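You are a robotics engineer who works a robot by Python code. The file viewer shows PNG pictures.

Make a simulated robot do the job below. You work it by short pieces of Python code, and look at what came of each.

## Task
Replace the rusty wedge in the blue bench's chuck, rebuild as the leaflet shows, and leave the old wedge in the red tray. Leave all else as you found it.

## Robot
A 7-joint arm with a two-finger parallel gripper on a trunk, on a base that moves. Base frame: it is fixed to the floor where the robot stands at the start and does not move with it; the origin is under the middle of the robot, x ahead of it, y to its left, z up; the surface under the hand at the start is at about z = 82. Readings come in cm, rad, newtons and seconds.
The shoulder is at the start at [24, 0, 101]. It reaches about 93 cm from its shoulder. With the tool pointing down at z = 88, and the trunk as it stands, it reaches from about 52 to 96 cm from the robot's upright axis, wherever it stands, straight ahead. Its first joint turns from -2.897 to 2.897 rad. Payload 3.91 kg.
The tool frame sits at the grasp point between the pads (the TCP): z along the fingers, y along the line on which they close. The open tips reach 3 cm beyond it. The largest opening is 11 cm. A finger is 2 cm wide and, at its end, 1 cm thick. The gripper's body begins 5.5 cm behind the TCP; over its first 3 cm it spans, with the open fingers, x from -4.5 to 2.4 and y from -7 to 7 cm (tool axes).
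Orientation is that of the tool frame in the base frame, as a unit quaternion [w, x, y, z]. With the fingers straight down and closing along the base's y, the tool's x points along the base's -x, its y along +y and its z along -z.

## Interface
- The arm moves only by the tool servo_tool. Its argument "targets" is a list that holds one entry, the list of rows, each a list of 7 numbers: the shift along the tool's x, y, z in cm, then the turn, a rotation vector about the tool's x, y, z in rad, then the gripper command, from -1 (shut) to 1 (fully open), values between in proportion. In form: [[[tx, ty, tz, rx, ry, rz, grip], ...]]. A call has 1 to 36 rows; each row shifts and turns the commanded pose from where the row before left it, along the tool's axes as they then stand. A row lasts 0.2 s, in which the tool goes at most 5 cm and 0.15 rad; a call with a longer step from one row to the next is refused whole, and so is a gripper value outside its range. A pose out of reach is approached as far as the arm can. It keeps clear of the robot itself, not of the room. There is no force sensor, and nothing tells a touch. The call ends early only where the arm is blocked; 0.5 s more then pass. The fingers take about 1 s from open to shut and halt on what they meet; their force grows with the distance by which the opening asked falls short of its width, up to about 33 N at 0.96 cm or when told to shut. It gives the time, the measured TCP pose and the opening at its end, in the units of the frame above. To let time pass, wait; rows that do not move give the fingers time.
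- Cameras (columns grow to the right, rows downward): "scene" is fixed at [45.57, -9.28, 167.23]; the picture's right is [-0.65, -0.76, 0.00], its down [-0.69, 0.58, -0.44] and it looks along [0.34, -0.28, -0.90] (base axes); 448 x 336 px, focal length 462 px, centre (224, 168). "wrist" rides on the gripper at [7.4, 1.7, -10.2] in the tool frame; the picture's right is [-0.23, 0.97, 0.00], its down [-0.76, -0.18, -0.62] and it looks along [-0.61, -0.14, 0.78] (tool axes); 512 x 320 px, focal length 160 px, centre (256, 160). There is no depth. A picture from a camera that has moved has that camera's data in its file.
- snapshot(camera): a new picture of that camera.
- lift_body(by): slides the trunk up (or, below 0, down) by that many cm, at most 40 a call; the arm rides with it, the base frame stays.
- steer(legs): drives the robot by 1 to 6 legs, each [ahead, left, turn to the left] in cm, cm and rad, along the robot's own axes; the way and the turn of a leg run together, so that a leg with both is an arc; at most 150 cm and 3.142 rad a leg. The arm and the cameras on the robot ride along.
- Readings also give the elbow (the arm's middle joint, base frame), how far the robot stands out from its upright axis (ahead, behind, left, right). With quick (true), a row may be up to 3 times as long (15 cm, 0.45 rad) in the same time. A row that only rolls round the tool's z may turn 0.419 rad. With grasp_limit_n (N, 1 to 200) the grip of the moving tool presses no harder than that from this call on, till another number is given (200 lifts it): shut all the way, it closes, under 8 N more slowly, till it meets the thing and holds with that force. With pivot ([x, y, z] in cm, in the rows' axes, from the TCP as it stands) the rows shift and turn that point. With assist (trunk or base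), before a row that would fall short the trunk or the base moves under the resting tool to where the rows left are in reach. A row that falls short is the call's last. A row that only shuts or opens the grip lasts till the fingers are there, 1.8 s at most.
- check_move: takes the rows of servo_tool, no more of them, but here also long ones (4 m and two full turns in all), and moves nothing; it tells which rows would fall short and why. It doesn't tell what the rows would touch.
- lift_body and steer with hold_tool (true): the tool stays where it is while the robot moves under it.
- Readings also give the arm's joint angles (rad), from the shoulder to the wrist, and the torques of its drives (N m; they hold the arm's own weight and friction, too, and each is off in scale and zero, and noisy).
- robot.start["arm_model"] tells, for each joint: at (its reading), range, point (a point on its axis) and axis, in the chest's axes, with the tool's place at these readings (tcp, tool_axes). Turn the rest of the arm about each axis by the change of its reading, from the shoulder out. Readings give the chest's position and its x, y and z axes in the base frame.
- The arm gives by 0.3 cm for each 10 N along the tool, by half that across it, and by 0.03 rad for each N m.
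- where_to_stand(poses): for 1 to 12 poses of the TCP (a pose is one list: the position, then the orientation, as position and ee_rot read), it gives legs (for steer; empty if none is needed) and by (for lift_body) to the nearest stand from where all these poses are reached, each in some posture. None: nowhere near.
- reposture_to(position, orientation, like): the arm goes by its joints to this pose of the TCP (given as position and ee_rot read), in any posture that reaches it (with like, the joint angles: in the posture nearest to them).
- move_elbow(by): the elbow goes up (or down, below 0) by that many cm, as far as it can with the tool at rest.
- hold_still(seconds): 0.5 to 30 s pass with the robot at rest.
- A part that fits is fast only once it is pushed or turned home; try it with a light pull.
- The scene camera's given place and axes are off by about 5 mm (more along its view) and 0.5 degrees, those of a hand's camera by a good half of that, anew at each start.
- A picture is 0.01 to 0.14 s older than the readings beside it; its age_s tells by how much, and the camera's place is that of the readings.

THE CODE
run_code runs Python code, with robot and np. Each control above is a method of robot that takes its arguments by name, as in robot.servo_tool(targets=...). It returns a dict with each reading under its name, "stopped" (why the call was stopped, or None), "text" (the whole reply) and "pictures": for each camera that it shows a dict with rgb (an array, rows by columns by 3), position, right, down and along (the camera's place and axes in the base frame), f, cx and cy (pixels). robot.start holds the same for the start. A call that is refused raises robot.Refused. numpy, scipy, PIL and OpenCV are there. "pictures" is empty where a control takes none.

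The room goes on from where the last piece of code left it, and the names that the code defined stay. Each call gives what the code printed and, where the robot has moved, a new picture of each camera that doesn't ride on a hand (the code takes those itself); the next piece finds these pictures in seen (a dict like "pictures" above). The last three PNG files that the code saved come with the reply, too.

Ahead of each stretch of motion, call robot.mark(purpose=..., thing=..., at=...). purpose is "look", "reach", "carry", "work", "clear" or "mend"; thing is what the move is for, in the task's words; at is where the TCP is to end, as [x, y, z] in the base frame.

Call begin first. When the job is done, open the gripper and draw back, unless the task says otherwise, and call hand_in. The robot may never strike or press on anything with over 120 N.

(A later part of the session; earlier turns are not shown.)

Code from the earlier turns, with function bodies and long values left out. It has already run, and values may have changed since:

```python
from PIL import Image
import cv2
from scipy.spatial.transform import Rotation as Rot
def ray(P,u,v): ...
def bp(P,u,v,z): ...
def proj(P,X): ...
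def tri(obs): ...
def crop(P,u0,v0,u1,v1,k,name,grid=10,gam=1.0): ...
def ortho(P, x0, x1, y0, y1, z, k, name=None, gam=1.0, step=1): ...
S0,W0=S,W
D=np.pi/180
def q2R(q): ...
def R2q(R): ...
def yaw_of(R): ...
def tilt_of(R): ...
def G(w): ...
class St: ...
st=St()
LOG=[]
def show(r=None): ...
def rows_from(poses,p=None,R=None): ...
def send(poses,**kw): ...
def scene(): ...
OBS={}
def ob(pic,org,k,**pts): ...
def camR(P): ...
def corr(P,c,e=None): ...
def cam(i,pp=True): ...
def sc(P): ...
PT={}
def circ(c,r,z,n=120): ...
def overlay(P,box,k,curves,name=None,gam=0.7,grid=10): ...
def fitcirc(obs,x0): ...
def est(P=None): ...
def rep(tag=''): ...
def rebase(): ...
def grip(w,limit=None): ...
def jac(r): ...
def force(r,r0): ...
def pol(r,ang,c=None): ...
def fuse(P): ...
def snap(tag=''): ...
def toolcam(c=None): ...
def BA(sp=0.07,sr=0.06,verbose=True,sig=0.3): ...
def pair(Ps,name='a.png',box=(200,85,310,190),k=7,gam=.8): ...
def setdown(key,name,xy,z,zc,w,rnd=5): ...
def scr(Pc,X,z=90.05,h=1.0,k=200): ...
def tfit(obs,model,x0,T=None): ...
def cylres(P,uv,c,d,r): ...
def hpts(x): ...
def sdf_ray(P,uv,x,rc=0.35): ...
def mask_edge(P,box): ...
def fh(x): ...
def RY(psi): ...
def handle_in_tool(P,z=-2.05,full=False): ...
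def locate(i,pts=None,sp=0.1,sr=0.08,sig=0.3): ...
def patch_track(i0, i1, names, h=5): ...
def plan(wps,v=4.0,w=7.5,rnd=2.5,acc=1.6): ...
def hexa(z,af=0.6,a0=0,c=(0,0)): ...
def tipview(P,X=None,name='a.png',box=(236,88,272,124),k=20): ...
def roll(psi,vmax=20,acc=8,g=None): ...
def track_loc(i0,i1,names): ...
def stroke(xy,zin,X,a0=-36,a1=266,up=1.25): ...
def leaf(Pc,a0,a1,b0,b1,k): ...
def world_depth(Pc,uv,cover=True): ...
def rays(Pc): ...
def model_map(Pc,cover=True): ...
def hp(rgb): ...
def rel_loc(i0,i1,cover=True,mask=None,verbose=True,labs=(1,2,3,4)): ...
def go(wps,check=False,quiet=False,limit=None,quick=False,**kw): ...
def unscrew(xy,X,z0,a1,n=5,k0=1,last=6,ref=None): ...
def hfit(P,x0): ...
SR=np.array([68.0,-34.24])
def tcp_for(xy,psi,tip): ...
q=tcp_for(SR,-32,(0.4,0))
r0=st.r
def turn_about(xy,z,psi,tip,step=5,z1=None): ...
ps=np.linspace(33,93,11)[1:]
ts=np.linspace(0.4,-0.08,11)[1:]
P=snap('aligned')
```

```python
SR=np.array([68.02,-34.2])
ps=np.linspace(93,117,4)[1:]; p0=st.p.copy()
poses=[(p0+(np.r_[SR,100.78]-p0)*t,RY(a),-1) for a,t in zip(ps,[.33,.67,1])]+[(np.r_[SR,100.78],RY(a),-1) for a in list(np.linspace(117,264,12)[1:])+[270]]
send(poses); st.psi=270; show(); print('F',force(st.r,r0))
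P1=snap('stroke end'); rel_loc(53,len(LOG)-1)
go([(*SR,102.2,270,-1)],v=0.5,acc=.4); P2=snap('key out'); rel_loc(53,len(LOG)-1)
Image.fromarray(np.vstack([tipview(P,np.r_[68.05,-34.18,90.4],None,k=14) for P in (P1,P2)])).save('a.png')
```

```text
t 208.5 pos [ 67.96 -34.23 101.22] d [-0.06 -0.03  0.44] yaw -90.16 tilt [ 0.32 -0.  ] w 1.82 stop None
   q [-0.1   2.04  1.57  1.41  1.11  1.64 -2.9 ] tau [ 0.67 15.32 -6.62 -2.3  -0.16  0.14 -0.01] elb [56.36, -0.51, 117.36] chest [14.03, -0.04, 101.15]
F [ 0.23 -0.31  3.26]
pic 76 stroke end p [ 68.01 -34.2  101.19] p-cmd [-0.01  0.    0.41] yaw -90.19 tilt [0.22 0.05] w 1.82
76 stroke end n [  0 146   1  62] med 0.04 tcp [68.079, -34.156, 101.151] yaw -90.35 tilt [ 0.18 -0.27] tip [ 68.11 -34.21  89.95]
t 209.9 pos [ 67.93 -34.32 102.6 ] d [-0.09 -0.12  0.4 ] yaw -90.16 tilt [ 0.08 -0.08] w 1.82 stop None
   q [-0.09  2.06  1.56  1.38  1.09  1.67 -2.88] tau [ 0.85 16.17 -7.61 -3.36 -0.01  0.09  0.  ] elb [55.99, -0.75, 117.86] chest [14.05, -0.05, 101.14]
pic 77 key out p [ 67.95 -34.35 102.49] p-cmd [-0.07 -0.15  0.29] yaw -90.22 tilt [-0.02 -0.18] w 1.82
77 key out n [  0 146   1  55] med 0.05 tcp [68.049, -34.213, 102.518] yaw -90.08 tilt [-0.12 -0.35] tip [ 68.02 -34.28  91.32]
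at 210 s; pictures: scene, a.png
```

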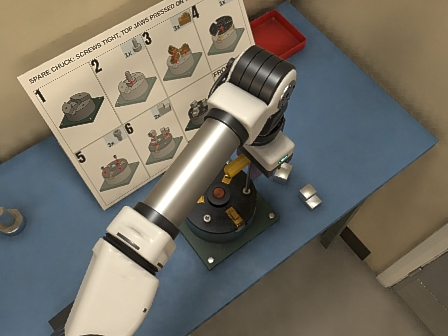

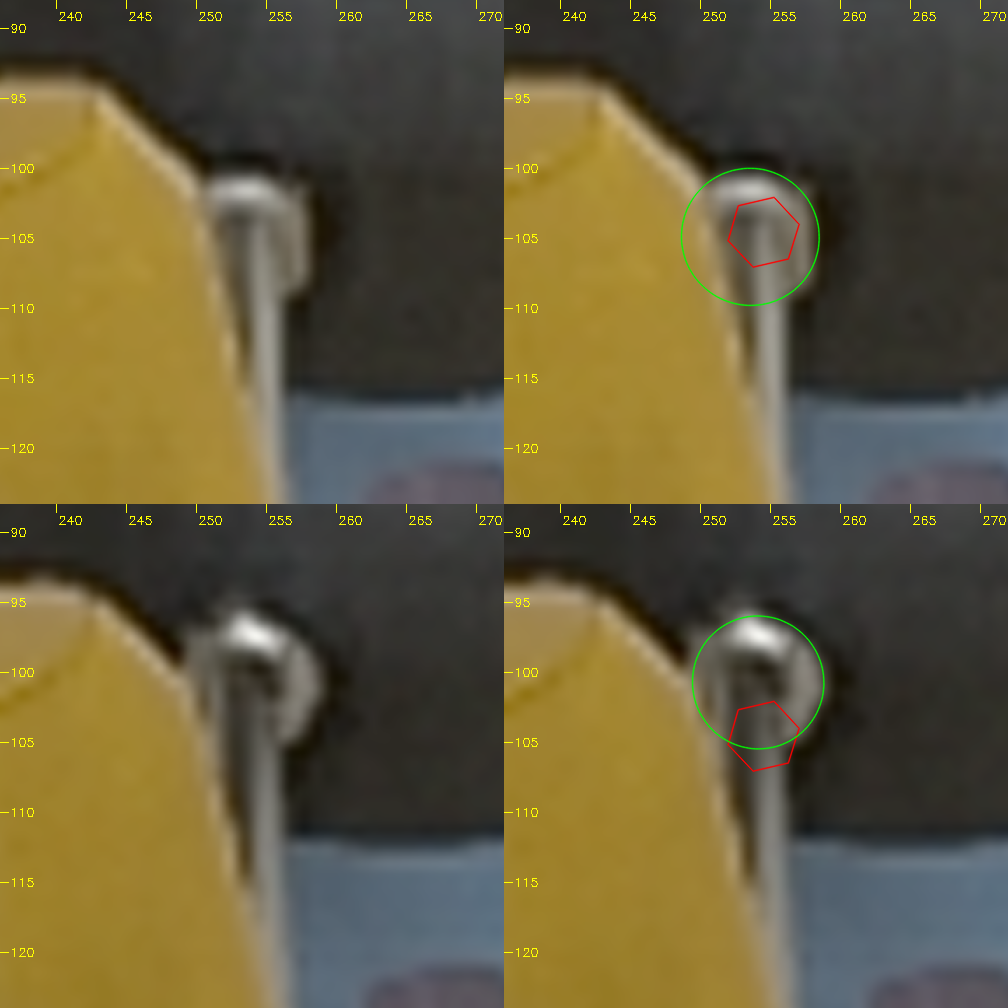

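```python
from scipy.ndimage import map_coordinates
def head_uv(P,ztool,guess=(0,0),rad=0.65,rng=0.45):
    # ring of the screw head in the hand frame, on the plane z=ztool
    T=toolcam(); g=np.log(P['rgb'].astype(float).mean(2)+20)
    ang=np.radians(np.arange(-35,136,10)); cs=np.stack([np.cos(ang),np.sin(ang),0*ang],1)
    gx=np.arange(-rng,rng+.001,0.02); XX,YY=np.meshgrid(gx+guess[0],gx+guess[1],indexing='ij'); Cc=np.stack([XX,YY,np.full(XX.shape,ztool)],-1)
    def samp(r):
        uv=proj(T,Cc[:,:,None,:]+r*cs); return map_coordinates(g,[uv[...,1]-.5,uv[...,0]-.5],order=1)
    s=(np.clip(samp(rad-0.13)-samp(rad+0.13),-0.2,0.7)+0.5*np.clip(samp(rad-0.16)-samp(0.2),-0.2,0.5)).mean(-1)
    i,j=np.unravel_index(s.argmax(),s.shape); return Cc[i,j],s.max()
for j,zt in [(30,10.85),(35,10.85),(36,10.85),(39,10.85),(42,10.85),(45,10.85),(53,10.85),(55,10.85),(56,10.85),(75,10.75),(76,10.75),(34,11.8),(50,11.65),(54,11.95),(57,11.95),(58,11.2),(72,11.8),(73,11.0),(77,12.1),(26,11.5),(27,11.2),(51,11.15)]:
    c,s=head_uv(LOG[j],zt); print(j,LOG[j]['tag'],c,np.round(s,2),proj(toolcam(),c))
def shaft_edge(P,rows=(110,116)):
    g=P['rgb'][rows[0]:rows[1],252:262].astype(float).mean((0,2)); d=g[:-1]-g[1:]; d[:2]=0; k=d.argmax(); w=np.clip(d[k-1:k+2],0,None); return 253+k+((w[2]-w[0])/w.sum() if len(w)==3 else 0),d.max()
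print([(j,np.round(shaft_edge(LOG[j]),1).tolist()) for j in (25,26,30,34,35,50,53,55,57,58,72,76,77)])
```

```text
30 key turn 300 [ 0.01  0.07 10.85] 0.78 [254.56 104.62]
35 insert [ 0.05  0.09 10.85] 0.77 [254.64 104.3 ]
36 stroke 2 end [ 0.07 -0.01 10.85] 0.67 [253.87 104.32]
39 stroke end [ 0.09 -0.03 10.85] 0.73 [253.69 104.21]
42 stroke end [ 0.05 -0.05 10.85] 0.76 [253.61 104.53]
45 stroke end [ 0.05 -0.05 10.85] 0.76 [253.61 104.53]
53 stroke end 1 [ 0.11 -0.01 10.85] 0.74 [253.8  104.03]
55 insert 2 [ 0.09  0.03 10.85] 0.91 [254.13 104.1 ]
56 stroke end 2 [ 0.01  0.07 10.85] 0.73 [254.56 104.62]
75 aligned [-0.11  0.03 10.75] 0.89 [254.47 105.84]
76 stroke end [ 0.01 -0.03 10.75] 0.76 [253.82 105.06]
34 before insert [ 0.07  0.05 11.8 ] 0.91 [254.33 101.79]
50 key over sR [ 0.15  0.07 11.65] 0.95 [254.33 101.55]
54 key out [ 0.03  0.01 11.95] 0.94 [254.12 101.77]
57 key out [ 0.11 -0.03 11.95] 0.95 [253.7  101.27]
58 insert 3 [ 0.07  0.07 11.2 ] 0.95 [254.46 103.27]
72 over sR again [ 0.43  0.09 11.8 ] 0.81 [254.    99.11]
73 touch sR again [ 0.45  0.07 11.  ] 0.9 [253.79 100.97]
77 key out [ 0.17  0.03 12.1 ] 0.95 [254.03 100.38]
26 key over sL [ 0.11  0.03 11.5 ] 0.91 [254.11 102.28]
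27 key in sL [-0.01  0.11 11.2 ] 0.91 [254.89 103.78]
51 touch sR [ 0.07  0.03 11.15] 0.8 [254.17 103.47]
[(25, [257.1, 41.8]), (26, [257.2, 41.7]), (30, [256.9, 72.6]), (34, [256.7, 44.8]), (35, [256.8, 42.4]), (50, [256.6, 39.8]), (53, [256.4, 60.2]), (55, [256.5, 27.8]), (57, [256.7, 45.5]), (58, [258.0, 0.6]), (72, [256.8, 36.9]), (76, [256.1, 83.4]), (77, [256.2, 39.4])]
at 210 s; pictures: none, as the robot has not moved
```

```python
K=St(); K.len=10.75; K.tip=np.array([0.03,-0.04]); K.zin=101.17; K.xy=SR.copy(); K.ref={}
def zmeas(P,key):
    i=len(LOG)-1
    if key in K.ref:
        p,_=rel_loc(K.ref[key],i,verbose=False); return (p[2]+P['p'][2])/2
    K.ref[key]=i; return P['p'][2]
def edge_ok(P):
    e,c=shaft_edge(P); return (255.5<e<257.6 and c>10),round(float(e),1)
def key_in(a0,dirn=1):
    # hand is above the screw at yaw a0
    dz=K.dz if hasattr(K,'dz') else 0.3
    go([(*K.xy,K.zin+0.75-dz,a0,-1)],v=0.4,acc=.4,quiet=True); r1=st.r
    P=snap('hover'); z=zmeas(P,('a',a0)); ok,e=edge_ok(P); h,s=head_uv(P,K.len+z-K.zin,K.tip)
    d=h[:2]-K.tip; print('  hover: above seat %.2f edge %s head-tip %s score %.2f'%(z-K.zin,e,d,s))
    if not ok or np.abs(d).max()>0.3: tipview(P); return False
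    xy=st.p[:2]+0.7*RY(a0).apply([d[0],d[1],0])[:2]*(np.linalg.norm(d)>0.06)
    go([(*xy,st.p[2]-(z-K.zin)-0.03,a0,-1)],v=0.25,acc=.3,quiet=True)
    P=snap('in?'); z=zmeas(P,('a',a0)); ok,e=edge_ok(P); F=force(st.r,r1); print('  down: above seat %.2f edge %s F %s'%(z-K.zin,e,F))
    if not ok: tipview(P); return False
    if z-K.zin>0.17:
        roll(a0+dirn*63,vmax=6,acc=3); P=snap('searched'); ok,e=edge_ok(P); F=force(st.r,r1); z=P['p'][2]; print('  searched: above seat %.2f edge %s F %s'%(z-K.zin,e,F))
        if z-K.zin>0.22 or not ok: tipview(P); return False
    K.r1=r1; return True
def key_turn(a1,rise,vmax=15):
    # turn on, easing back onto the screw's axis and following the thread
    n=int(np.ceil(abs(a1-st.psi)/vmax))+1; prof=np.minimum(np.minimum(np.arange(1,n+1),np.arange(n,0,-1))*0.5,1); t=np.cumsum(prof)/prof.sum()
    p0=st.p.copy(); p1=np.r_[K.xy,p0[2]+min(rise,0)*1.0+(0 if rise<0 else -0.05)]; a0=st.psi
    send([(p0+(p1-p0)*tt,RY(a0+(a1-a0)*tt),-1) for tt in t],quick=True); st.psi=a1
    P=snap('stroke end'); z=zmeas(P,('b',round(a1/20))); ok,e=edge_ok(P); h,s=head_uv(P,K.len,K.tip)
    print('  end: z %.2f rise %.2f edge %s tip %s F %s tau7 %s q7 %s'%(z,z-K.zin,e,h[:2],force(st.r,K.r1),st.r['joint torques'][6],st.r['joint angles'][6]))
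    good=ok and abs(z-K.zin-rise)<0.2 and not st.r['stopped']
    if good: K.zin=(z+K.zin+rise)/2; K.tip=(K.tip+h[:2])/2
    else: tipview(P)
    return good
def key_out(h=1.3):
    go([(*K.xy,st.p[2]+h,st.psi,-1)],v=0.5,acc=.4,quiet=True)
K.ref={('a',-32):55,('b',round(270/20)):53}
roll(-32,vmax=15,acc=6)
ok=key_in(-32) and key_turn(270,0.104)
if ok: key_out()
print(ok,K.zin,K.tip)
```

```text
pic 78 hover p [ 68.08 -34.38 101.87] p-cmd [ 0.06 -0.18  0.25] yaw -31.63 tilt [0.1  0.16] w 1.82
  hover: above seat 0.70 edge 256.3 head-tip [0.11 0.17] score 0.95
pic 79 in? p [ 67.95 -34.18 101.22] p-cmd [-0.07 -0.12  0.33] yaw -31.65 tilt [ 0.21 -0.02] w 1.82
  down: above seat 0.07 edge 256.3 F [ 1.05 -0.86  0.56]
pic 80 stroke end p [ 68.02 -34.23 101.14] p-cmd [-0.   -0.03  0.3 ] yaw -89.82 tilt [0.1  0.05] w 1.82
  end: z 101.15 rise -0.02 edge 256.4 tip [ 0.06 -0.01] F [-0.51 -0.52  0.11] tau7 0.03 q7 -2.908
True 101.21060277988694 [ 0.05 -0.02]
at 223 s; pictures: scene
```

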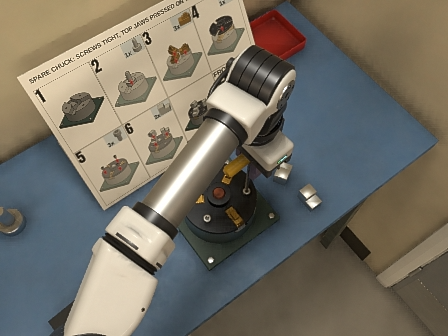

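```python
K.len=10.57; K.tip=np.array([0.0,-0.03]); K.xy=np.array([75.83,-30.39]); K.zin=100.63; K.ref={}
robot.mark(purpose='carry',thing='hex key',at=[*K.xy,101.2])
go([(72,-32.5,102.8,110,-1),(*K.xy,102.0,-52,-1)],w=15,rnd=8,quick=True)
S6=scene()
def cent(Sx,uv,r=6):
    u0,v0=int(uv[0])-r,int(uv[1])-r; g=Sx['rgb'][v0:v0+2*r+1,u0:u0+2*r+1].astype(float).mean(2)
    g=cv2.resize(g,None,fx=10,fy=10,interpolation=cv2.INTER_CUBIC); bg=np.percentile(g,25); m=(g>bg+0.4*(np.percentile(g,85)-bg)).astype(np.uint8)
    c=max(cv2.findContours(m,cv2.RETR_EXTERNAL,cv2.CHAIN_APPROX_NONE)[0],key=len); M=cv2.moments(cv2.convexHull(c)); return np.array([u0+(M['m10']/M['m00']+.5)/10,v0+(M['m01']/M['m00']+.5)/10])
for n in ('sR','sL'):
    uv=OBS[n]['S']; print(n,cent(S0,uv),cent(S6,uv),cent(S6,uv)-cent(S0,uv),'expected for 0.5:',proj(cam('S'),PT[n]+[0,0,.5])-proj(cam('S'),PT[n]))
Image.fromarray(np.hstack([crop(Sx,198,180,258,230,9,None) for Sx in (S0,S6)])).save('c.png')
```

```text
t 228.0 pos [ 75.83 -30.49 102.43] d [ 0.   -0.1   0.43] yaw -51.70 tilt [0.05 0.1 ] w 1.82 stop None
   q [-0.08  1.85  1.36  1.16  1.39  1.87  2.9 ] tau [ 0.3  19.2  -7.39 -0.84  0.07 -0.08 -0.01] elb [58.39, -0.96, 111.93] chest [13.93, 0.01, 101.09]
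sR [246.36 192.12] [246.62 191.09] [ 0.27 -1.03] expected for 0.5: [ 0.14 -1.1 ]
sL [207.47 219.35] [207.28 218.5 ] [-0.19 -0.85] expected for 0.5: [-0.08 -0.98]
at 228 s; pictures: scene, c.png
```

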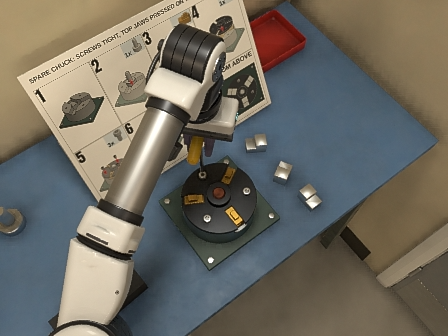

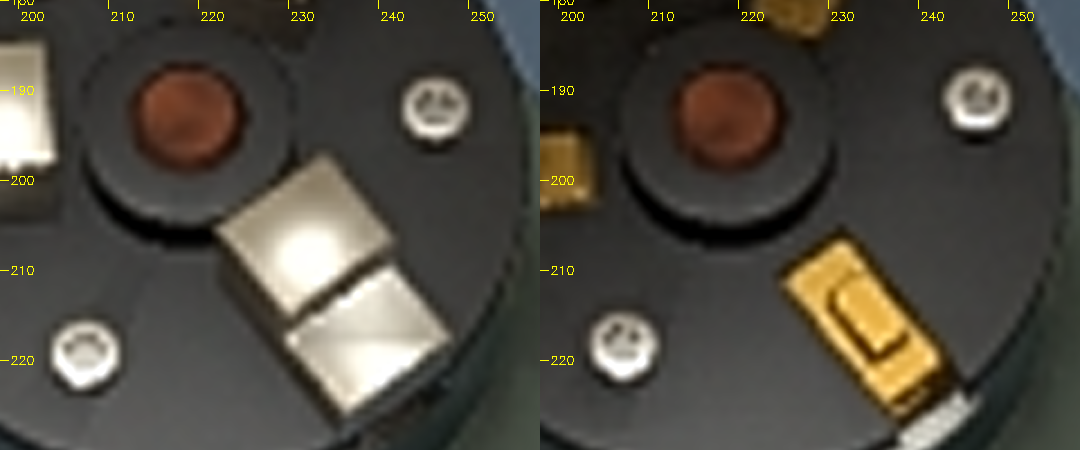

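```python
robot.mark(purpose='work',thing='far cover screw',at=[*K.xy,100.7])
K.dz=0.33
ok=key_in(-52) and key_turn(276,0.1)
if ok: key_out()
print(ok,K.zin,K.tip)
Image.fromarray(np.hstack([crop(P,238,88,268,124,9,None,gam=.7,grid=0) for P in LOG[-4:]])).save('a.png')
```

```text
pic 81 hover p [ 75.9  -30.42 101.31] p-cmd [ 0.07 -0.03  0.26] yaw -51.68 tilt [0.13 0.15] w 1.82
  hover: above seat 0.68 edge 256.4 head-tip [ 0.13 -0.05] score 0.89
pic 82 in? p [ 75.82 -30.41 101.06] p-cmd [ 0.07 -0.07  0.73] yaw -51.94 tilt [0.33 0.06] w 1.82
  down: above seat 0.35 edge 256.4 F [-0.38  0.63  4.61]
pic 83 searched p [ 75.83 -30.43 100.69] p-cmd [ 0.08 -0.09  0.35] yaw 11.09 tilt [0.16 0.02] w 1.82
  searched: above seat 0.06 edge 257.0 F [ 1.7  -0.25  2.16]
pic 84 stroke end p [ 75.68 -30.52 100.79] p-cmd [-0.15 -0.13  0.51] yaw -84.05 tilt [0.4  0.02] w 1.82
  end: z 100.79 rise 0.16 edge 256.6 tip [0.17 0.04] F [-0.63  0.47  0.36] tau7 0.05 q7 -2.779
True 100.76196472898675 [0.09 0.01]
at 238 s; pictures: scene, a.png
```

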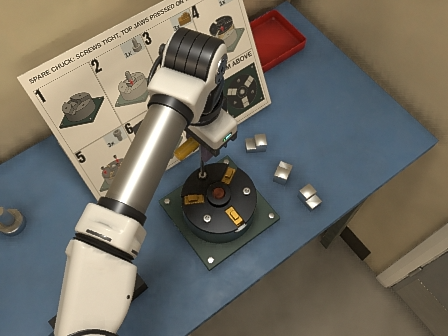

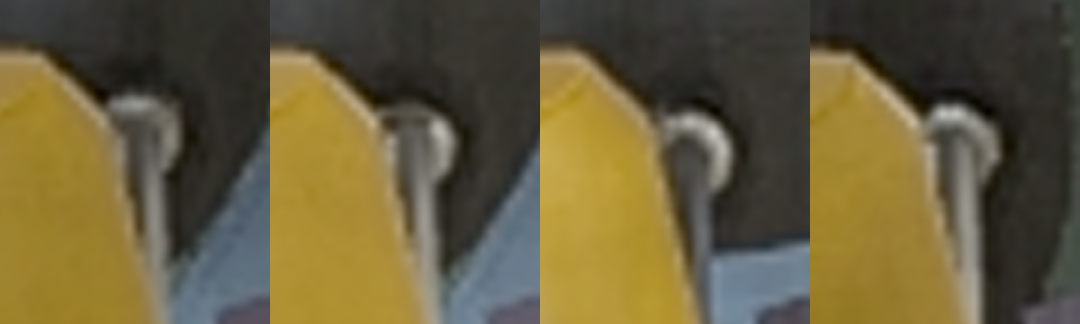

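```python
K.tip=np.array([0.13,0.02]); K.xy=np.array([75.86,-30.36])
for k in range(2,6):
    roll(-26,vmax=15,acc=6)
    ok=key_in(-26) and key_turn(276 if k<5 else 283,0.104 if k<5 else 0.08)
    if not ok: break
    key_out()
print(k,ok,K.zin,K.tip)
Image.fromarray(np.hstack([crop(P,238,88,268,124,9,None,gam=.7,grid=0) for P in LOG[-4:]])).save('a.png')
```

```text
pic 85 hover p [ 75.93 -30.53 101.5 ] p-cmd [ 0.07 -0.17  0.32] yaw -25.56 tilt [-0.02  0.15] w 1.82
  hover: above seat 0.74 edge 256.2 head-tip [0.05 0.07] score 0.95
pic 86 in? p [ 75.91 -30.35 100.76] p-cmd [ 0.06 -0.05  0.35] yaw -26.21 tilt [-0.17 -0.08] w 1.82
  down: above seat -0.02 edge 256.4 F [-0.65 -1.06  0.51]
pic 87 stroke end p [ 75.68 -30.47 100.91] p-cmd [-0.18 -0.11  0.55] yaw -83.88 tilt [ 0.16 -0.08] w 1.82
  end: z 100.93 rise 0.16 edge 256.6 tip [ 0.06 -0.05] F [-1.47  0.51 -1.25] tau7 0.0 q7 -2.78
pic 88 hover p [ 75.84 -30.38 101.85] p-cmd [-0.02 -0.02  0.53] yaw -25.71 tilt [ 0.3  -0.02] w 1.82
  hover: above seat 0.93 edge 253.0 head-tip [-0.11 -0.03] score 0.95
3 False 100.89640273175834 [ 0.1  -0.01]
at 256 s; pictures: scene, a.png
```

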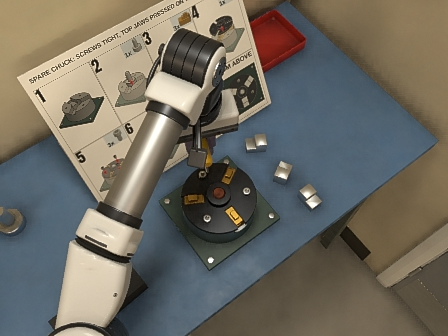

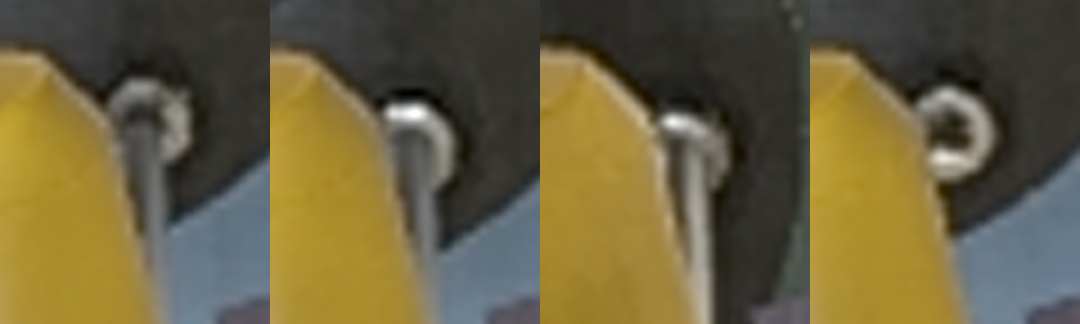

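```python
print(st.r['text']); print(st.p,st.psi)
r=robot.hold_still(seconds=1.0); st.r=r; show()
S7=scene(); P=snap('swung')
Image.fromarray(np.hstack([crop(S7,175,140,235,200,12,None,gam=.7),crop(P,205,70,295,160,8,None,gam=.7)])).save('a.png')
```

```text
time: 256.1
position: [75.79, -30.39, 101.9]
ee_rot: [0.001, 0.222, 0.975, 0.001]
gripper_width: 1.82
joint angles: [-0.089, 1.854, 1.374, 1.183, 1.379, 1.852, 2.44]
joint torques: [0.08, 17.74, -7.57, -1.05, -0.04, -0.08, 0.02]
elbow: [58.57, -0.55, 111.56]
joints allow a turn about the tool's z of: [0.524, -5.585]
trunk travel left (down, up): [-52.5, 15.7]
robot x, y, heading: [-0.26, 0.02, 0.002]
stands out: [80.5, 34.0, 34.0, 36.5]
chest position: [13.91, -0.08, 100.96]
chest axes: [[1.0, 0.0, 0.0001], [0.0, 1.0, 0.0], [-0.0001, 0.0, 1.0]]
[ 75.86 -30.36 101.32] -26.0
t 257.1 pos [ 75.83 -30.38 101.85] d [-0.03 -0.02  0.53] yaw -25.65 tilt [0.14 0.09] w 1.82 stop None
   q [-0.09  1.85  1.37  1.18  1.38  1.85  2.44] tau [-0.04 18.2  -8.1  -0.96 -0.03  0.03  0.  ] elb [58.57, -0.55, 111.56] chest [13.92, -0.08, 100.96]
pic 89 swung p [ 75.88 -30.37 101.8 ] p-cmd [ 0.02 -0.01  0.48] yaw -25.67 tilt [ 0.24 -0.05] w 1.82
at 257 s; pictures: scene, a.png
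```

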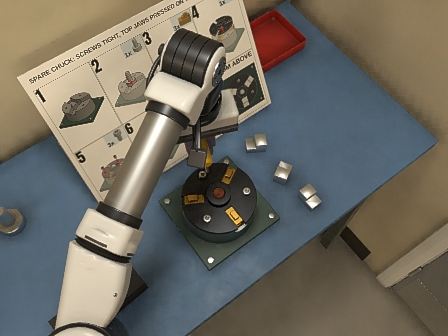

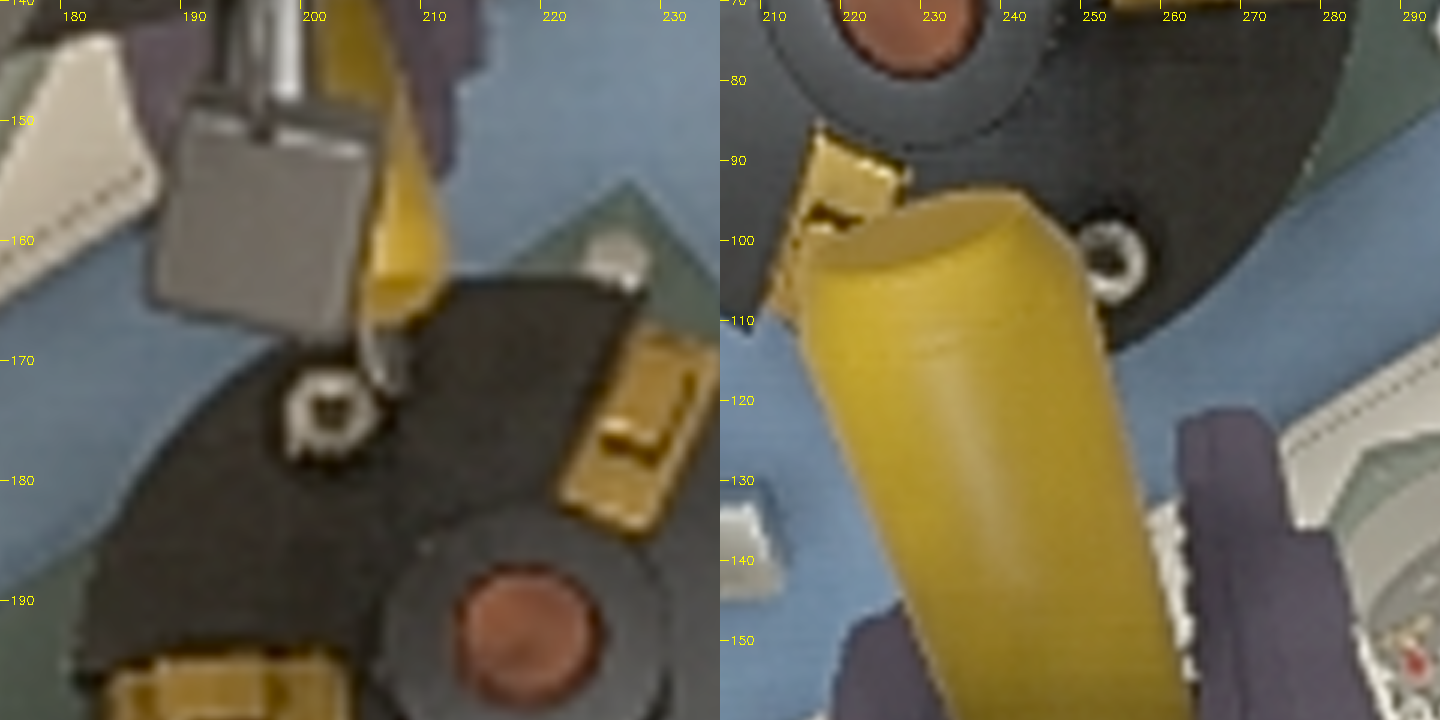

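```python
ims=[]
for j in (25,57,58,77,87,89):
    o=crop(LOG[j],210,86,270,186,7,None,gam=1.0,grid=10); cv2.putText(o,'%d %s'%(j,LOG[j]['tag']),(120,690),0,.6,(255,0,0),2); ims.append(o)
Image.fromarray(np.vstack([np.hstack(ims[:3]),np.hstack(ims[3:])])).save('a.png')
p,Rc=rel_loc(86,89); Sc=sc(S7)
print('head',bp(Sc,202.4,174.2,90.3))
for z in (90.0,90.3,90.6,90.9):
    X=bp(Sc,207.4,171.6,z); print(z,X,Rc.inv().apply(X-p))
```

```text
89 swung n [ 0 61  3 39] med 0.08 tcp [75.832, -30.316, 101.79] yaw -25.73 tilt [ 0.2  -0.03] tip [ 75.87 -30.32  90.59]
head [ 75.88 -30.37  90.3 ]
90.0 [ 75.81 -31.49  90.  ] [-0.45 -1.08 11.79]
90.3 [ 75.69 -31.41  90.3 ] [-0.31 -1.06 11.49]
90.6 [ 75.57 -31.32  90.6 ] [-0.16 -1.03 11.19]
90.9 [ 75.46 -31.23  90.9 ] [-0.02 -1.   10.89]
at 257 s; pictures: a.png
```

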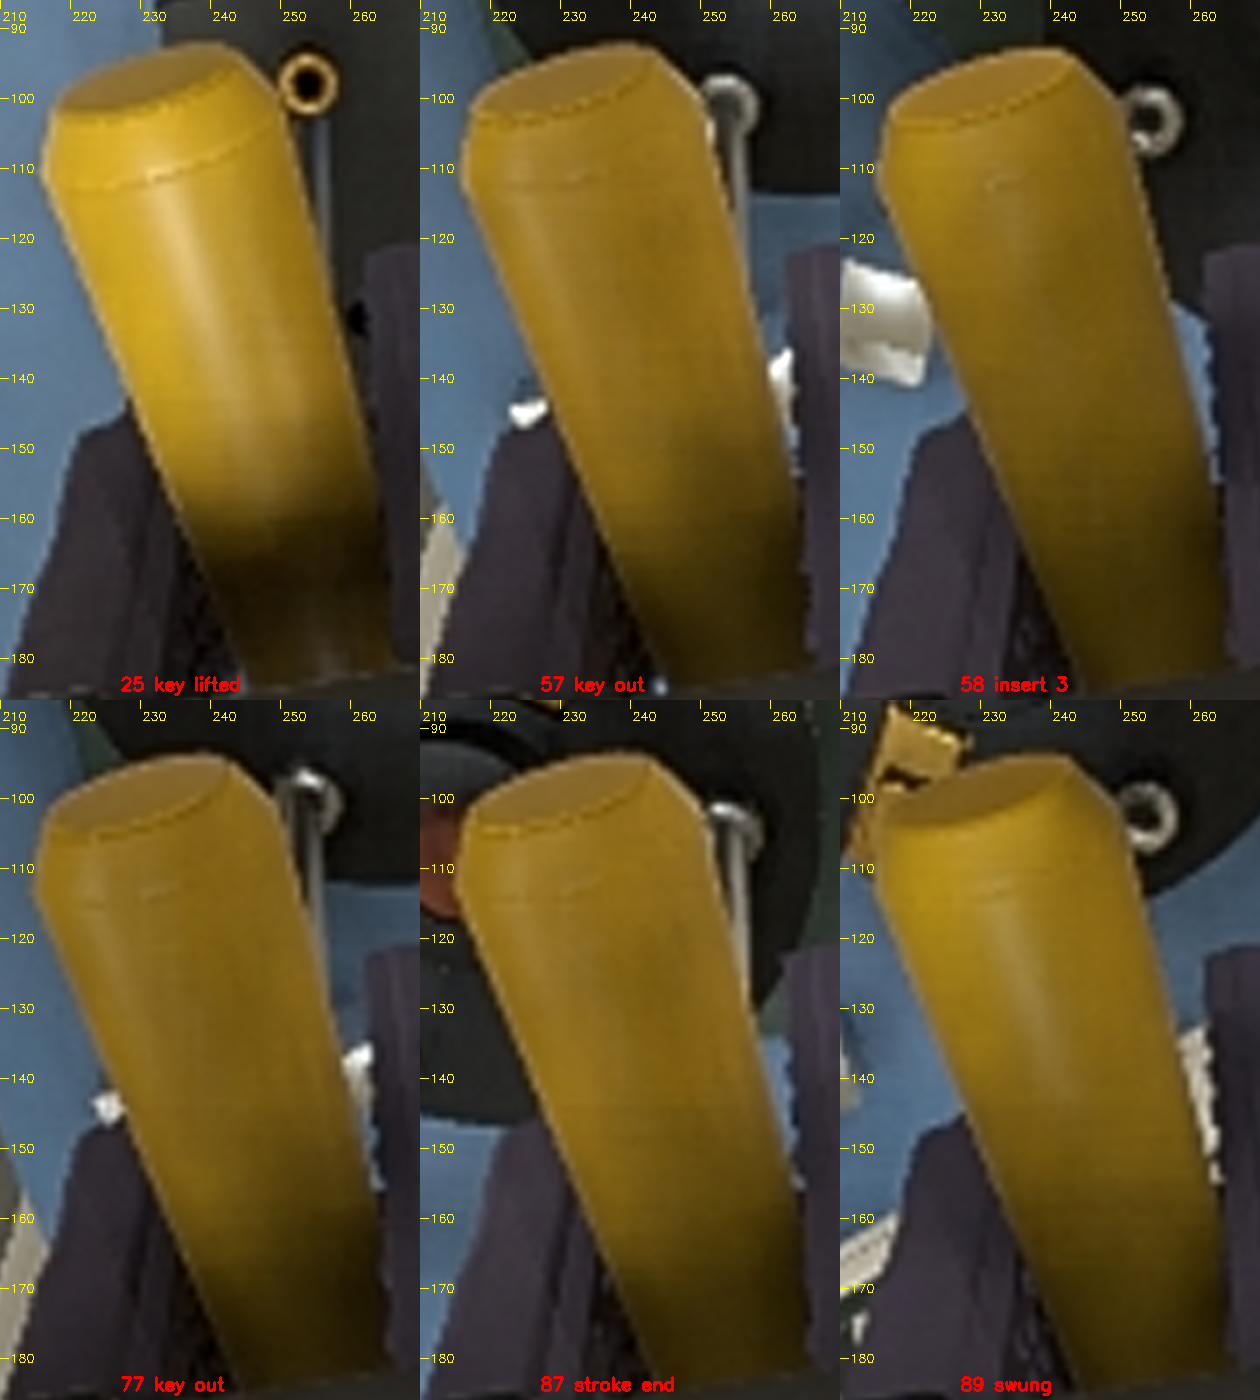

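```python
q0=pol(4.3,90); q1=pol(2.35,90)
robot.mark(purpose='mend',thing='hex key',at=[*q1,100.5])
go([(*K.xy,103.6,-24,-1,1.0),(*q0,103.6,0,-1)],rnd=1.2,quiet=True); Pa=snap('pre trunk')
r=robot.lift_body(by=9,hold_tool=True); st.r=r; show(); print(r['trunk travel left (down, up)'])
Pb=snap('post trunk')
```

```text
pic 90 pre trunk p [ 70.61 -25.88 104.19] p-cmd [-0.24 -0.13  0.59] yaw 0.25 tilt [0.04 0.27] w 1.82
t 261.1 pos [ 70.68 -25.92 103.94] d [-0.17 -0.17  0.34] yaw 0.23 tilt [-0.    0.11] w 1.82 stop None
   q [-0.31  1.78  1.41  1.6   1.36  1.73  1.82] tau [-0.09 17.   -9.5  -1.41 -0.11  0.13 -0.03] elb [58.52, 7.68, 118.38] chest [13.98, 0.08, 110.19]
[-61.5, 6.7]
pic 91 post trunk p [ 70.7  -25.84 103.97] p-cmd [-0.15 -0.09  0.37] yaw 0.16 tilt [0.03 0.27] w 1.82
at 261 s; pictures: scene
```

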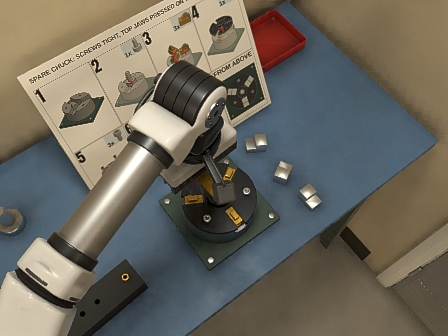

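```python
st.p=st.p+[-0.05,-0.05,0.4]; K.dz=0.0
q0=pol(3.9,90); q1=pol(2.28,90); r0=st.r
go([(*q0,100.8,0,-1,1.0),(*q1,100.8,0,-1,0.3)],acc=.4,rnd=0.4); print('F',force(st.r,r0))
P=snap('push'); print(shaft_edge(P),shaft_edge(P,(104,110))); tipview(P,k=14)
```

```text
t 263.8 pos [ 70.6  -27.85 100.96] d [-0.25 -0.08  0.16] yaw 0.23 tilt [0.11 0.11] w 1.81 stop None
   q [-0.27  1.74  1.45  1.59  1.4   1.69  1.8 ] tau [ 1.04 16.07 -9.12 -0.94 -0.24 -0.45  0.02] elb [59.07, 6.1, 116.47] chest [13.98, 0.08, 110.19]
F [-0.02  2.83  2.29]
pic 92 push p [ 70.63 -27.81 100.9 ] p-cmd [-0.22 -0.04  0.1 ] yaw 0.10 tilt [0.1  0.32] w 1.81
(np.float64(257.0), np.float64(8.722222222222221)) (np.float64(257.60869565217394), np.float64(7.777777777777777))
at 264 s; pictures: scene, a.png
```

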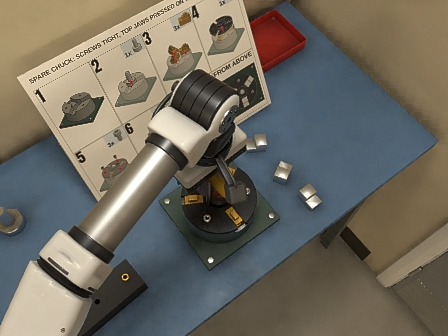

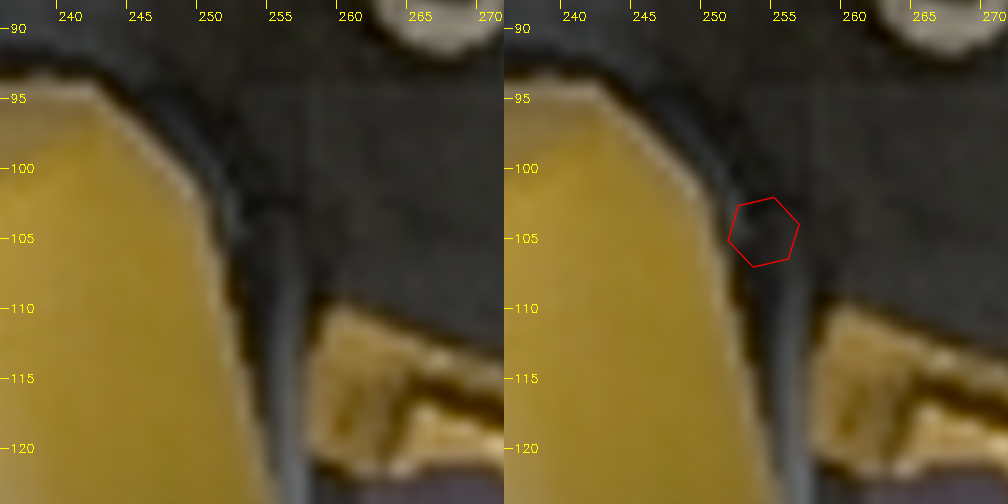

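```python
K.xy=np.array([75.9,-30.36]); K.tip=np.array([-0.08,0.13]); K.ref={('a',-26):86,('b',14):87}
q=tcp_for(K.xy,-26,K.tip)
robot.mark(purpose='carry',thing='hex key',at=[*q,101.6])
go([(*pol(2.9,90),103.0,-2,-1,1.0),(*q,103.0,-26,-1,2),(*q,101.65,-26,-1,0.5)],rnd=[1.2,1.0])
P=snap('hover'); z=zmeas(P,('a',-26)); print(z-K.zin,shaft_edge(P),head_uv(P,K.len+z-K.zin)); tipview(P,k=14)
```

```text
t 266.5 pos [ 75.71 -30.43 101.96] d [-0.06  0.01  0.31] yaw -25.54 tilt [-0.09  0.14] w 1.82 stop None
   q [-0.14  1.74  1.46  1.31  1.44  1.72  2.39] tau [-0.41 18.39 -8.74 -0.18  0.   -0.06 -0.02] elb [59.71, 1.36, 116.41] chest [13.99, 0.07, 110.19]
pic 93 hover p [ 75.74 -30.42 101.93] p-cmd [-0.03  0.02  0.28] yaw -25.64 tilt [0.02 0.05] w 1.82
1.0497864296379475 (np.float64(258.04815864022663), np.float64(18.666666666666664)) (array([-0.05,  0.07, 11.62]), np.float64(0.9499999999999998))
at 267 s; pictures: scene, a.png
```

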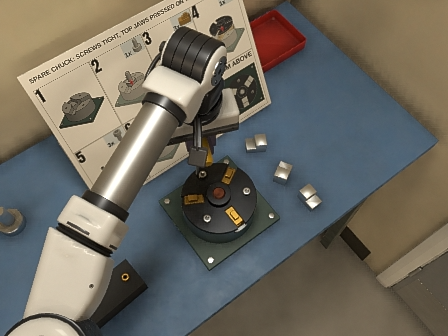

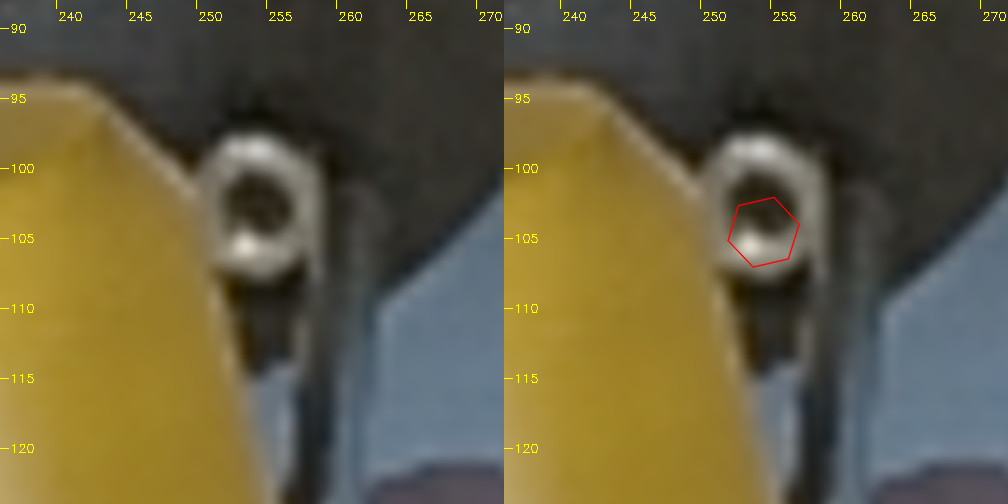

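```python
P0=LOG[93]; st.r=robot.hold_still(seconds=8); P=snap('after wait'); S8=scene()
T=toolcam()
def keylines(tip,hz=-2.28):
    h=np.array([0,0,hz]); tip=np.array(tip); out=[hexa(tip[2],a0=30,c=tip[:2])]
    for a in (30,90,270):
        o=0.346*np.array([np.cos(a*D),np.sin(a*D),0]); out.append(np.array([tip+o,h+(tip-h)*0.5+o]))
    return out
T['rgb']=P['rgb']; box=(248,94,272,126)
Image.fromarray(np.hstack([crop(P0,*box,16,None,gam=.55,grid=5),crop(P,*box,16,None,gam=.55,grid=5),overlay(T,box,16,keylines([0,0.9,10.9]),gam=.55,grid=5),crop(S8,186,160,218,192,16,None,gam=.6,grid=5)])).save('a.png')
print(P['rgb'][113:120,253:266,2]); print(P0['rgb'][113:120,253:266,2])
```

```text
pic 94 after wait p [ 75.73 -30.41 101.96] p-cmd [-0.04  0.04  0.31] yaw -25.62 tilt [0.03 0.07] w 1.82
[[  6  11  21  27  59  26  27  49  64  68  93  94  95]
 [ 27  23  65  81  61  25  28  58  66  71  92  97  98]
 [ 56  74  85  80  41  21  27  68  70  74  94  97  97]
 [ 63  80  86  75  25  21  25  70  73  81  96  97  96]
 [ 59  71  86  88  38  17  25  70  74  87  99 101 102]
 [ 52  75  89  88  23  13  27  79  76  97  98  98 101]
 [ 44  70  86  79  21  13  27  80  77  96 100 103 105]]
[[  7  12  25  28  54  28  30  54  66  71 101 101 102]
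 [ 29  25  67  86  57  26  29  60  69  74 101 102 105]
 [ 59  76  89  82  41  25  28  71  73  78 102 104 105]
 [ 68  84  92  82  28  23  28  72  77  86 102 103 105]
 [ 61  83  92  98  30  21  28  74  78  95 108 109 110]
 [ 53  78  95 104  29  18  29  84  81 104 106 107 109]
 [ 49  75  89  92  25  16  30  84  80 103 108 110 111]]
at 275 s; pictures: scene, a.png
```

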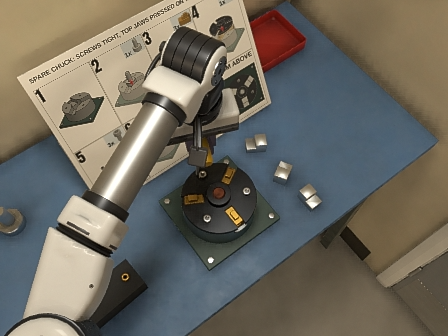

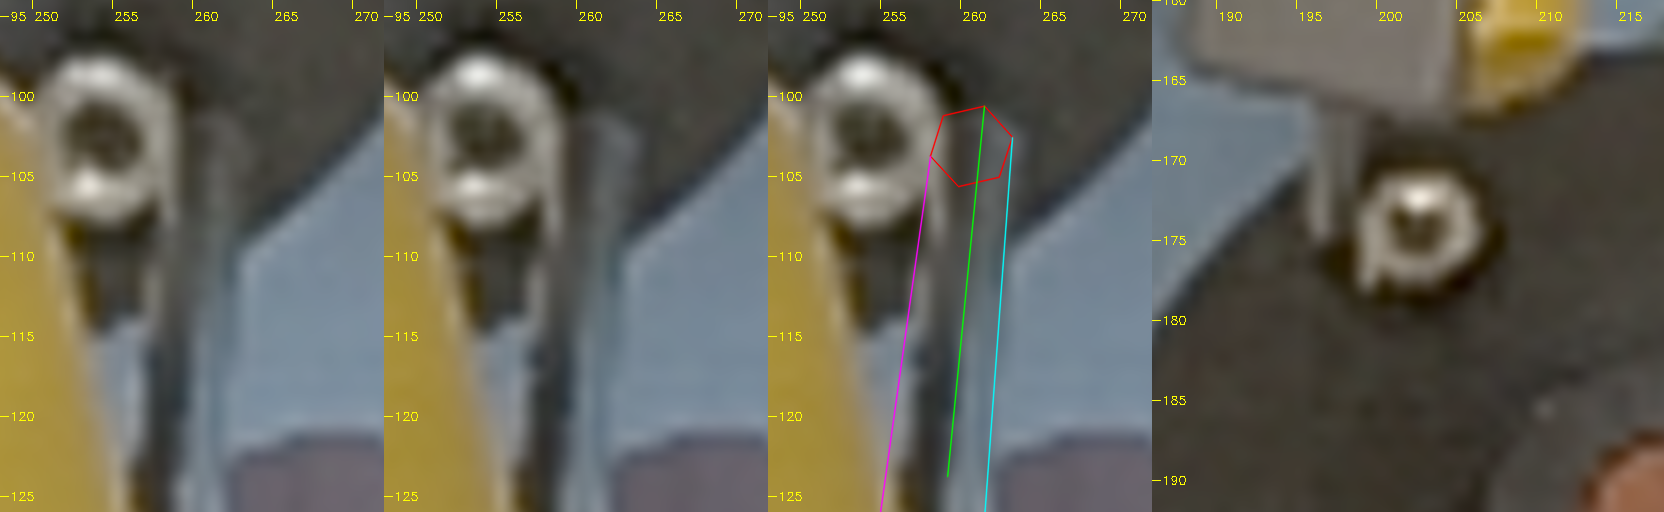

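```python
K.t3=np.array([-0.05,0.98,10.9]); K.hz=-2.28
def Rk_of(t3):
    s=t3-[0,0,K.hz]; s=s/np.linalg.norm(s); ax=np.cross([0,0,1],s); return Rot.from_rotvec(ax/max(np.linalg.norm(ax),1e-9)*np.arcsin(np.linalg.norm(ax)))
def kpose(tipw,psi,t3=None):
    t3=K.t3 if t3 is None else t3; R=RY(psi)*Rk_of(t3).inv(); return np.array(tipw)-R.apply(t3),R
def ktip(): return st.p+st.R.apply(K.t3)
def kgo(wps,**kw):
    # waypoints for the key's tip: x,y,z,psi,grip[,v]; any tilt still missing is blended in
    p0,R0_=st.p.copy(),st.R; t0=ktip(); dR=(kpose(t0,st.psi)[1].inv()*R0_).as_rotvec()
    st.p=t0; out=plan(wps,**kw); st.p=p0; poses=[]
    nb=min(len(out),max(3,int(np.linalg.norm(dR)/0.02)+1))
    for j,o in enumerate(out):
        R=kpose(o[:3],o[3])[1]*Rot.from_rotvec(dR*max(0,1-(j+1)/nb)); poses.append((o[:3]-R.apply(K.t3),R,float(o[4])))
    big=np.abs(np.diff(np.r_[st.psi,out[:,3]])).max()>8
    r=send(poses,**({'quick':True} if big else {})); st.psi=out[-1][3]; return r
def ksnap(tag,key,ztop):
    P=snap(tag); i=len(LOG)-1; p,R=P['p'],P['Rc']
    if key in K.ref:
        pv,Rv=rel_loc(K.ref[key],i,verbose=False); p=(p+pv)/2
    tw=p+R.apply(K.t3); g=R.inv().apply(np.r_[tw[:2],ztop]-p)
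    h,s=head_uv(P,g[2],g[:2]); hw=p+R.apply(h)
    print('  tip',tw,'above head %.2f'%(tw[2]-ztop),'head',hw,'head-tip',(hw-tw)[:2],'score %.2f'%s)
    P['tw']=tw; P['hw']=hw; P['h']=h; return P
def kview(Ps,name='a.png'):
    ims=[]
    for P in Ps:
        T=toolcam(); T['rgb']=P['rgb']; u=proj(T,K.t3); box=(int(u[0])-12,int(u[1])-11,int(u[0])+12,int(u[1])+19)
        ims+=[crop(P,*box,10,None,gam=.6,grid=0),overlay(T,box,10,keylines(K.t3,K.hz)[:1],gam=.6,grid=5)]
    Image.fromarray(np.hstack(ims)).save(name)
K.ztop=K.zin-K.len; print(K.ztop,ktip())
K.c=np.array([75.92,-30.36])
kgo([(*K.c,90.95,-26,-1,1.0),(*K.c,90.45,-26,-1,0.4)],rnd=0.3,acc=.5); show(); r0=st.r
P=ksnap('hover tilted',('a',-26),K.ztop); kview([P])
```

```text
90.32640273175835 [ 76.25 -29.55  90.75]
t 275.8 pos [ 75.66 -30.44 101.59] d [-0.17  0.1   0.2 ] yaw -25.58 tilt [-2.17 -3.85] w 1.82 stop None
   q [-0.16  1.71  1.43  1.32  1.41  1.7   2.4 ] tau [ 0.57 18.06 -8.36 -0.26 -0.04 -0.12 -0.04] elb [59.64, 2.11, 115.68] chest [13.99, 0.08, 110.19]
pic 95 hover tilted p [ 75.76 -30.48 101.58] p-cmd [-0.07  0.06  0.18] yaw -25.65 tilt [-2.11 -3.87] w 1.82
  tip [ 75.81 -30.35  90.62] above head 0.29 head [ 75.82 -30.26  90.32] head-tip [0.01 0.09] score 0.88
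at 276 s; pictures: scene, a.png
```

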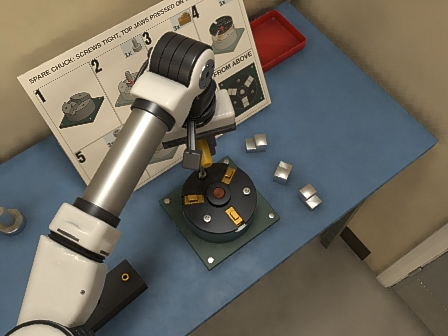

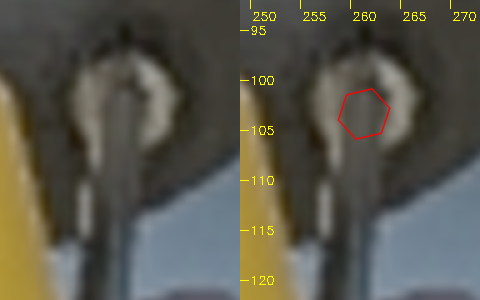

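```python
robot.mark(purpose='work',thing='far cover screw',at=[*st.p[:2],100.9])
t=ktip(); K.c=t[:2]+[0,0.06]
kgo([(*K.c,t[2]-0.7,-26,-1)],v=0.25,acc=.3); print('F',force(st.r,r0))
P=ksnap('in?',('a',-26),K.ztop); kview([P])
```

```text
F [ 1.27 -1.32 -0.26]
pic 96 in? p [ 75.7  -30.56 100.96] p-cmd [-0.13 -0.09  0.27] yaw -25.64 tilt [-2.01 -3.84] w 1.82
  tip [ 75.78 -30.39  89.95] above head -0.38 head [ 75.77 -30.38  90.33] head-tip [-0.    0.01] score 0.95
at 277 s; pictures: scene, a.png
```

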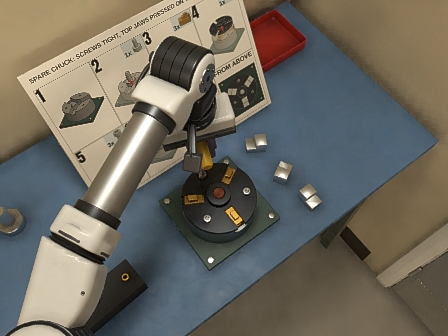

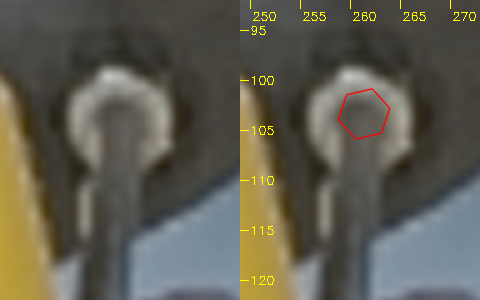

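```python
def kturn(psi,dz=0,xy=None,w=12):
    t=ktip(); xy=t[:2] if xy is None else xy
    return kgo([(*xy,t[2]+dz,psi,-1)],w=w,acc=1.4)
K.c=np.array([75.92,-30.33])
kturn(276,-0.03,K.c); show(); print('F',force(st.r,r0)); K.ztop+=0.104
P1=ksnap('stroke end',('b',14),K.ztop)
t=ktip(); kgo([(*K.c,t[2]+1.2,276,-1)],v=0.5,acc=.4); P2=ksnap('out',('b',14),K.ztop); kview([P1,P2])
```

```text
t 282.9 pos [ 75.59 -30.35 100.9 ] d [-0.15  0.02  0.24] yaw -83.92 tilt [-4.2  -0.39] w 1.82 stop None
   q [-0.12  1.92  1.75  1.27  1.11  1.54 -2.79] tau [ 0.72 17.04 -7.   -2.55  0.03 -0.28  0.01] elb [58.1, 0.6, 121.79] chest [13.95, 0.1, 110.18]
F [-1.56  0.27  1.27]
pic 97 stroke end p [ 75.6  -30.38 100.94] p-cmd [-0.15 -0.01  0.27] yaw -83.89 tilt [-4.14 -0.47] w 1.82
  tip [ 75.77 -30.41  90.02] above head -0.41 head [ 75.75 -30.45  90.43] head-tip [-0.03 -0.03] score 0.95
pic 98 out p [ 75.52 -30.33 102.07] p-cmd [-0.22  0.04  0.21] yaw -84.01 tilt [-4.11 -0.36] w 1.82
  tip [ 75.73 -30.37  91.14] above head 0.71 head [ 75.71 -30.3   90.43] head-tip [-0.02  0.07] score 0.93
at 284 s; pictures: scene, a.png
```

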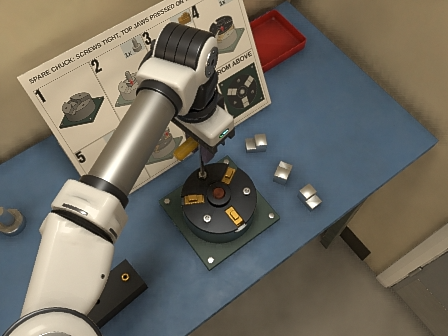

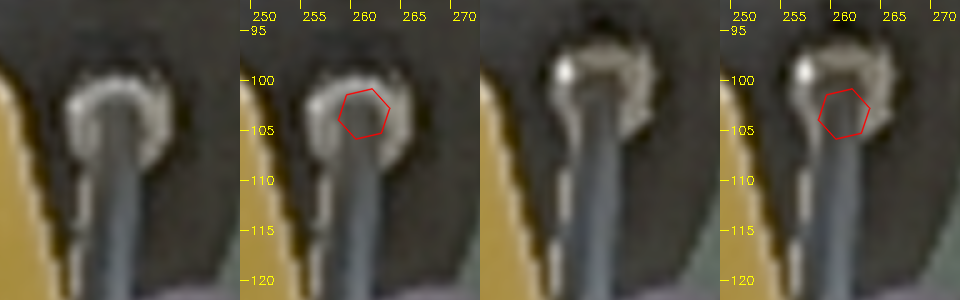

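```python
def shaft_same(P,Pref):
    u=int(proj(toolcam(),K.t3)[0]); a=P['rgb'][109:121,u-6:u+4].astype(np.float32).mean(2); b=Pref['rgb'][109:121,u-6:u+4].astype(np.float32).mean(2)
    a=np.diff(np.log(a+15),axis=1); b=np.diff(np.log(b+15),axis=1); return float((a*b).sum()/np.sqrt((a*a).sum()*(b*b).sum()))
def kinsert(a0,Pref=None,dirn=1,hov=0.3,back=True):
    t=ktip()
    if back: kgo([(*K.c,t[2]+0.3,(a0+st.psi)/2,-1),(*K.c,t[2],a0,-1),(*K.c,K.ztop+hov-K.zo,a0,-1,0.4)],w=15,rnd=[10,0.3])
    r1=st.r; P=ksnap('hover',('a',a0),K.ztop); d=(P['hw']-P['tw'])[:2]
    same=shaft_same(P,Pref) if Pref is not None else 1; print('  shaft match %.2f'%same)
    if same<0.55 or np.abs(d).max()>0.3: kview([P]); return False
    t=ktip(); xy=t[:2]+0.7*d*(np.linalg.norm(d)>0.06); K.zo=P['tw'][2]-t[2]
    kgo([(*xy,t[2]-(P['tw'][2]-K.ztop)-0.42,a0,-1)],v=0.25,acc=.3); P2=ksnap('in?',('a',a0),K.ztop); print('  F',force(st.r,r1)); K.r1=r1
    if P2['tw'][2]-K.ztop>-0.22:
        kturn(a0+dirn*63,0,w=6); P2=ksnap('searched',None,K.ztop); print('  F',force(st.r,r1))
        if P2['tw'][2]-K.ztop>-0.2: kview([P,P2]); return False
    return True
K.zo=0.2; Ph=LOG[95]; print(shaft_same(LOG[93],Ph),shaft_same(LOG[96],Ph),shaft_same(LOG[85],Ph),shaft_same(LOG[88],Ph))
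for k in (4,5):
    ok=kinsert(-26,Ph)
    if not ok: break
    a1=276 if k==4 else 283
    kturn(a1,-0.03,K.c); print('F',force(st.r,K.r1),st.r['stopped']); K.ztop+=0.1
    P1=ksnap('stroke end',('b',14),K.ztop)
    t=ktip(); kgo([(*K.c,t[2]+1.2,a1,-1)],v=0.5,acc=.4); P2=ksnap('out',('b',14),K.ztop); kview([P1,P2])
    if np.abs((P1['hw']-P1['tw'])[:2]).max()>0.2: break
print(k,ok)
```

```text
0.6901735067367554 0.8861148953437805 -0.23691563308238983 -0.0334090031683445
pic 99 hover p [ 75.69 -30.58 101.6 ] p-cmd [-0.14 -0.07  0.12] yaw -25.87 tilt [-2.17 -3.92] w 1.82
  tip [ 75.78 -30.44  90.66] above head 0.23 head [ 75.68 -30.38  90.43] head-tip [-0.09  0.06] score 0.94
  shaft match 0.90
pic 100 in? p [ 75.78 -30.51 101.06] p-cmd [ 0.02 -0.04  0.24] yaw -25.81 tilt [-2.12 -3.73] w 1.82
  tip [ 75.81 -30.34  90.12] above head -0.32 head [ 75.74 -30.34  90.43] head-tip [-0.08  0.  ] score 0.94
  F [ 0.13  0.36 -0.13]
F [ 0.28  0.79 -0.02] None
pic 101 stroke end p [ 75.64 -30.41 101.15] p-cmd [-0.11 -0.04  0.35] yaw -83.87 tilt [-4.1  -0.41] w 1.81
  tip [ 75.83 -30.44  90.19] above head -0.34 head [ 75.78 -30.42  90.53] head-tip [-0.05  0.02] score 0.94
pic 102 out p [ 75.51 -30.49 102.17] p-cmd [-0.23 -0.12  0.17] yaw -83.86 tilt [-4.31 -0.45] w 1.81
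  tip [ 75.69 -30.48  91.23] above head 0.70 head [ 75.68 -30.43  90.53] head-tip [-0.02  0.05] score 0.95
pic 103 hover p [ 75.8  -30.56 101.82] p-cmd [-0.03 -0.05  0.18] yaw -26.08 tilt [-1.96 -3.72] w 1.82
  tip [ 75.9  -30.38  90.89] above head 0.36 head [ 75.84 -30.41  90.53] head-tip [-0.07 -0.02] score 0.95
  shaft match 0.35
5 False
at 303 s; pictures: scene, a.png
```

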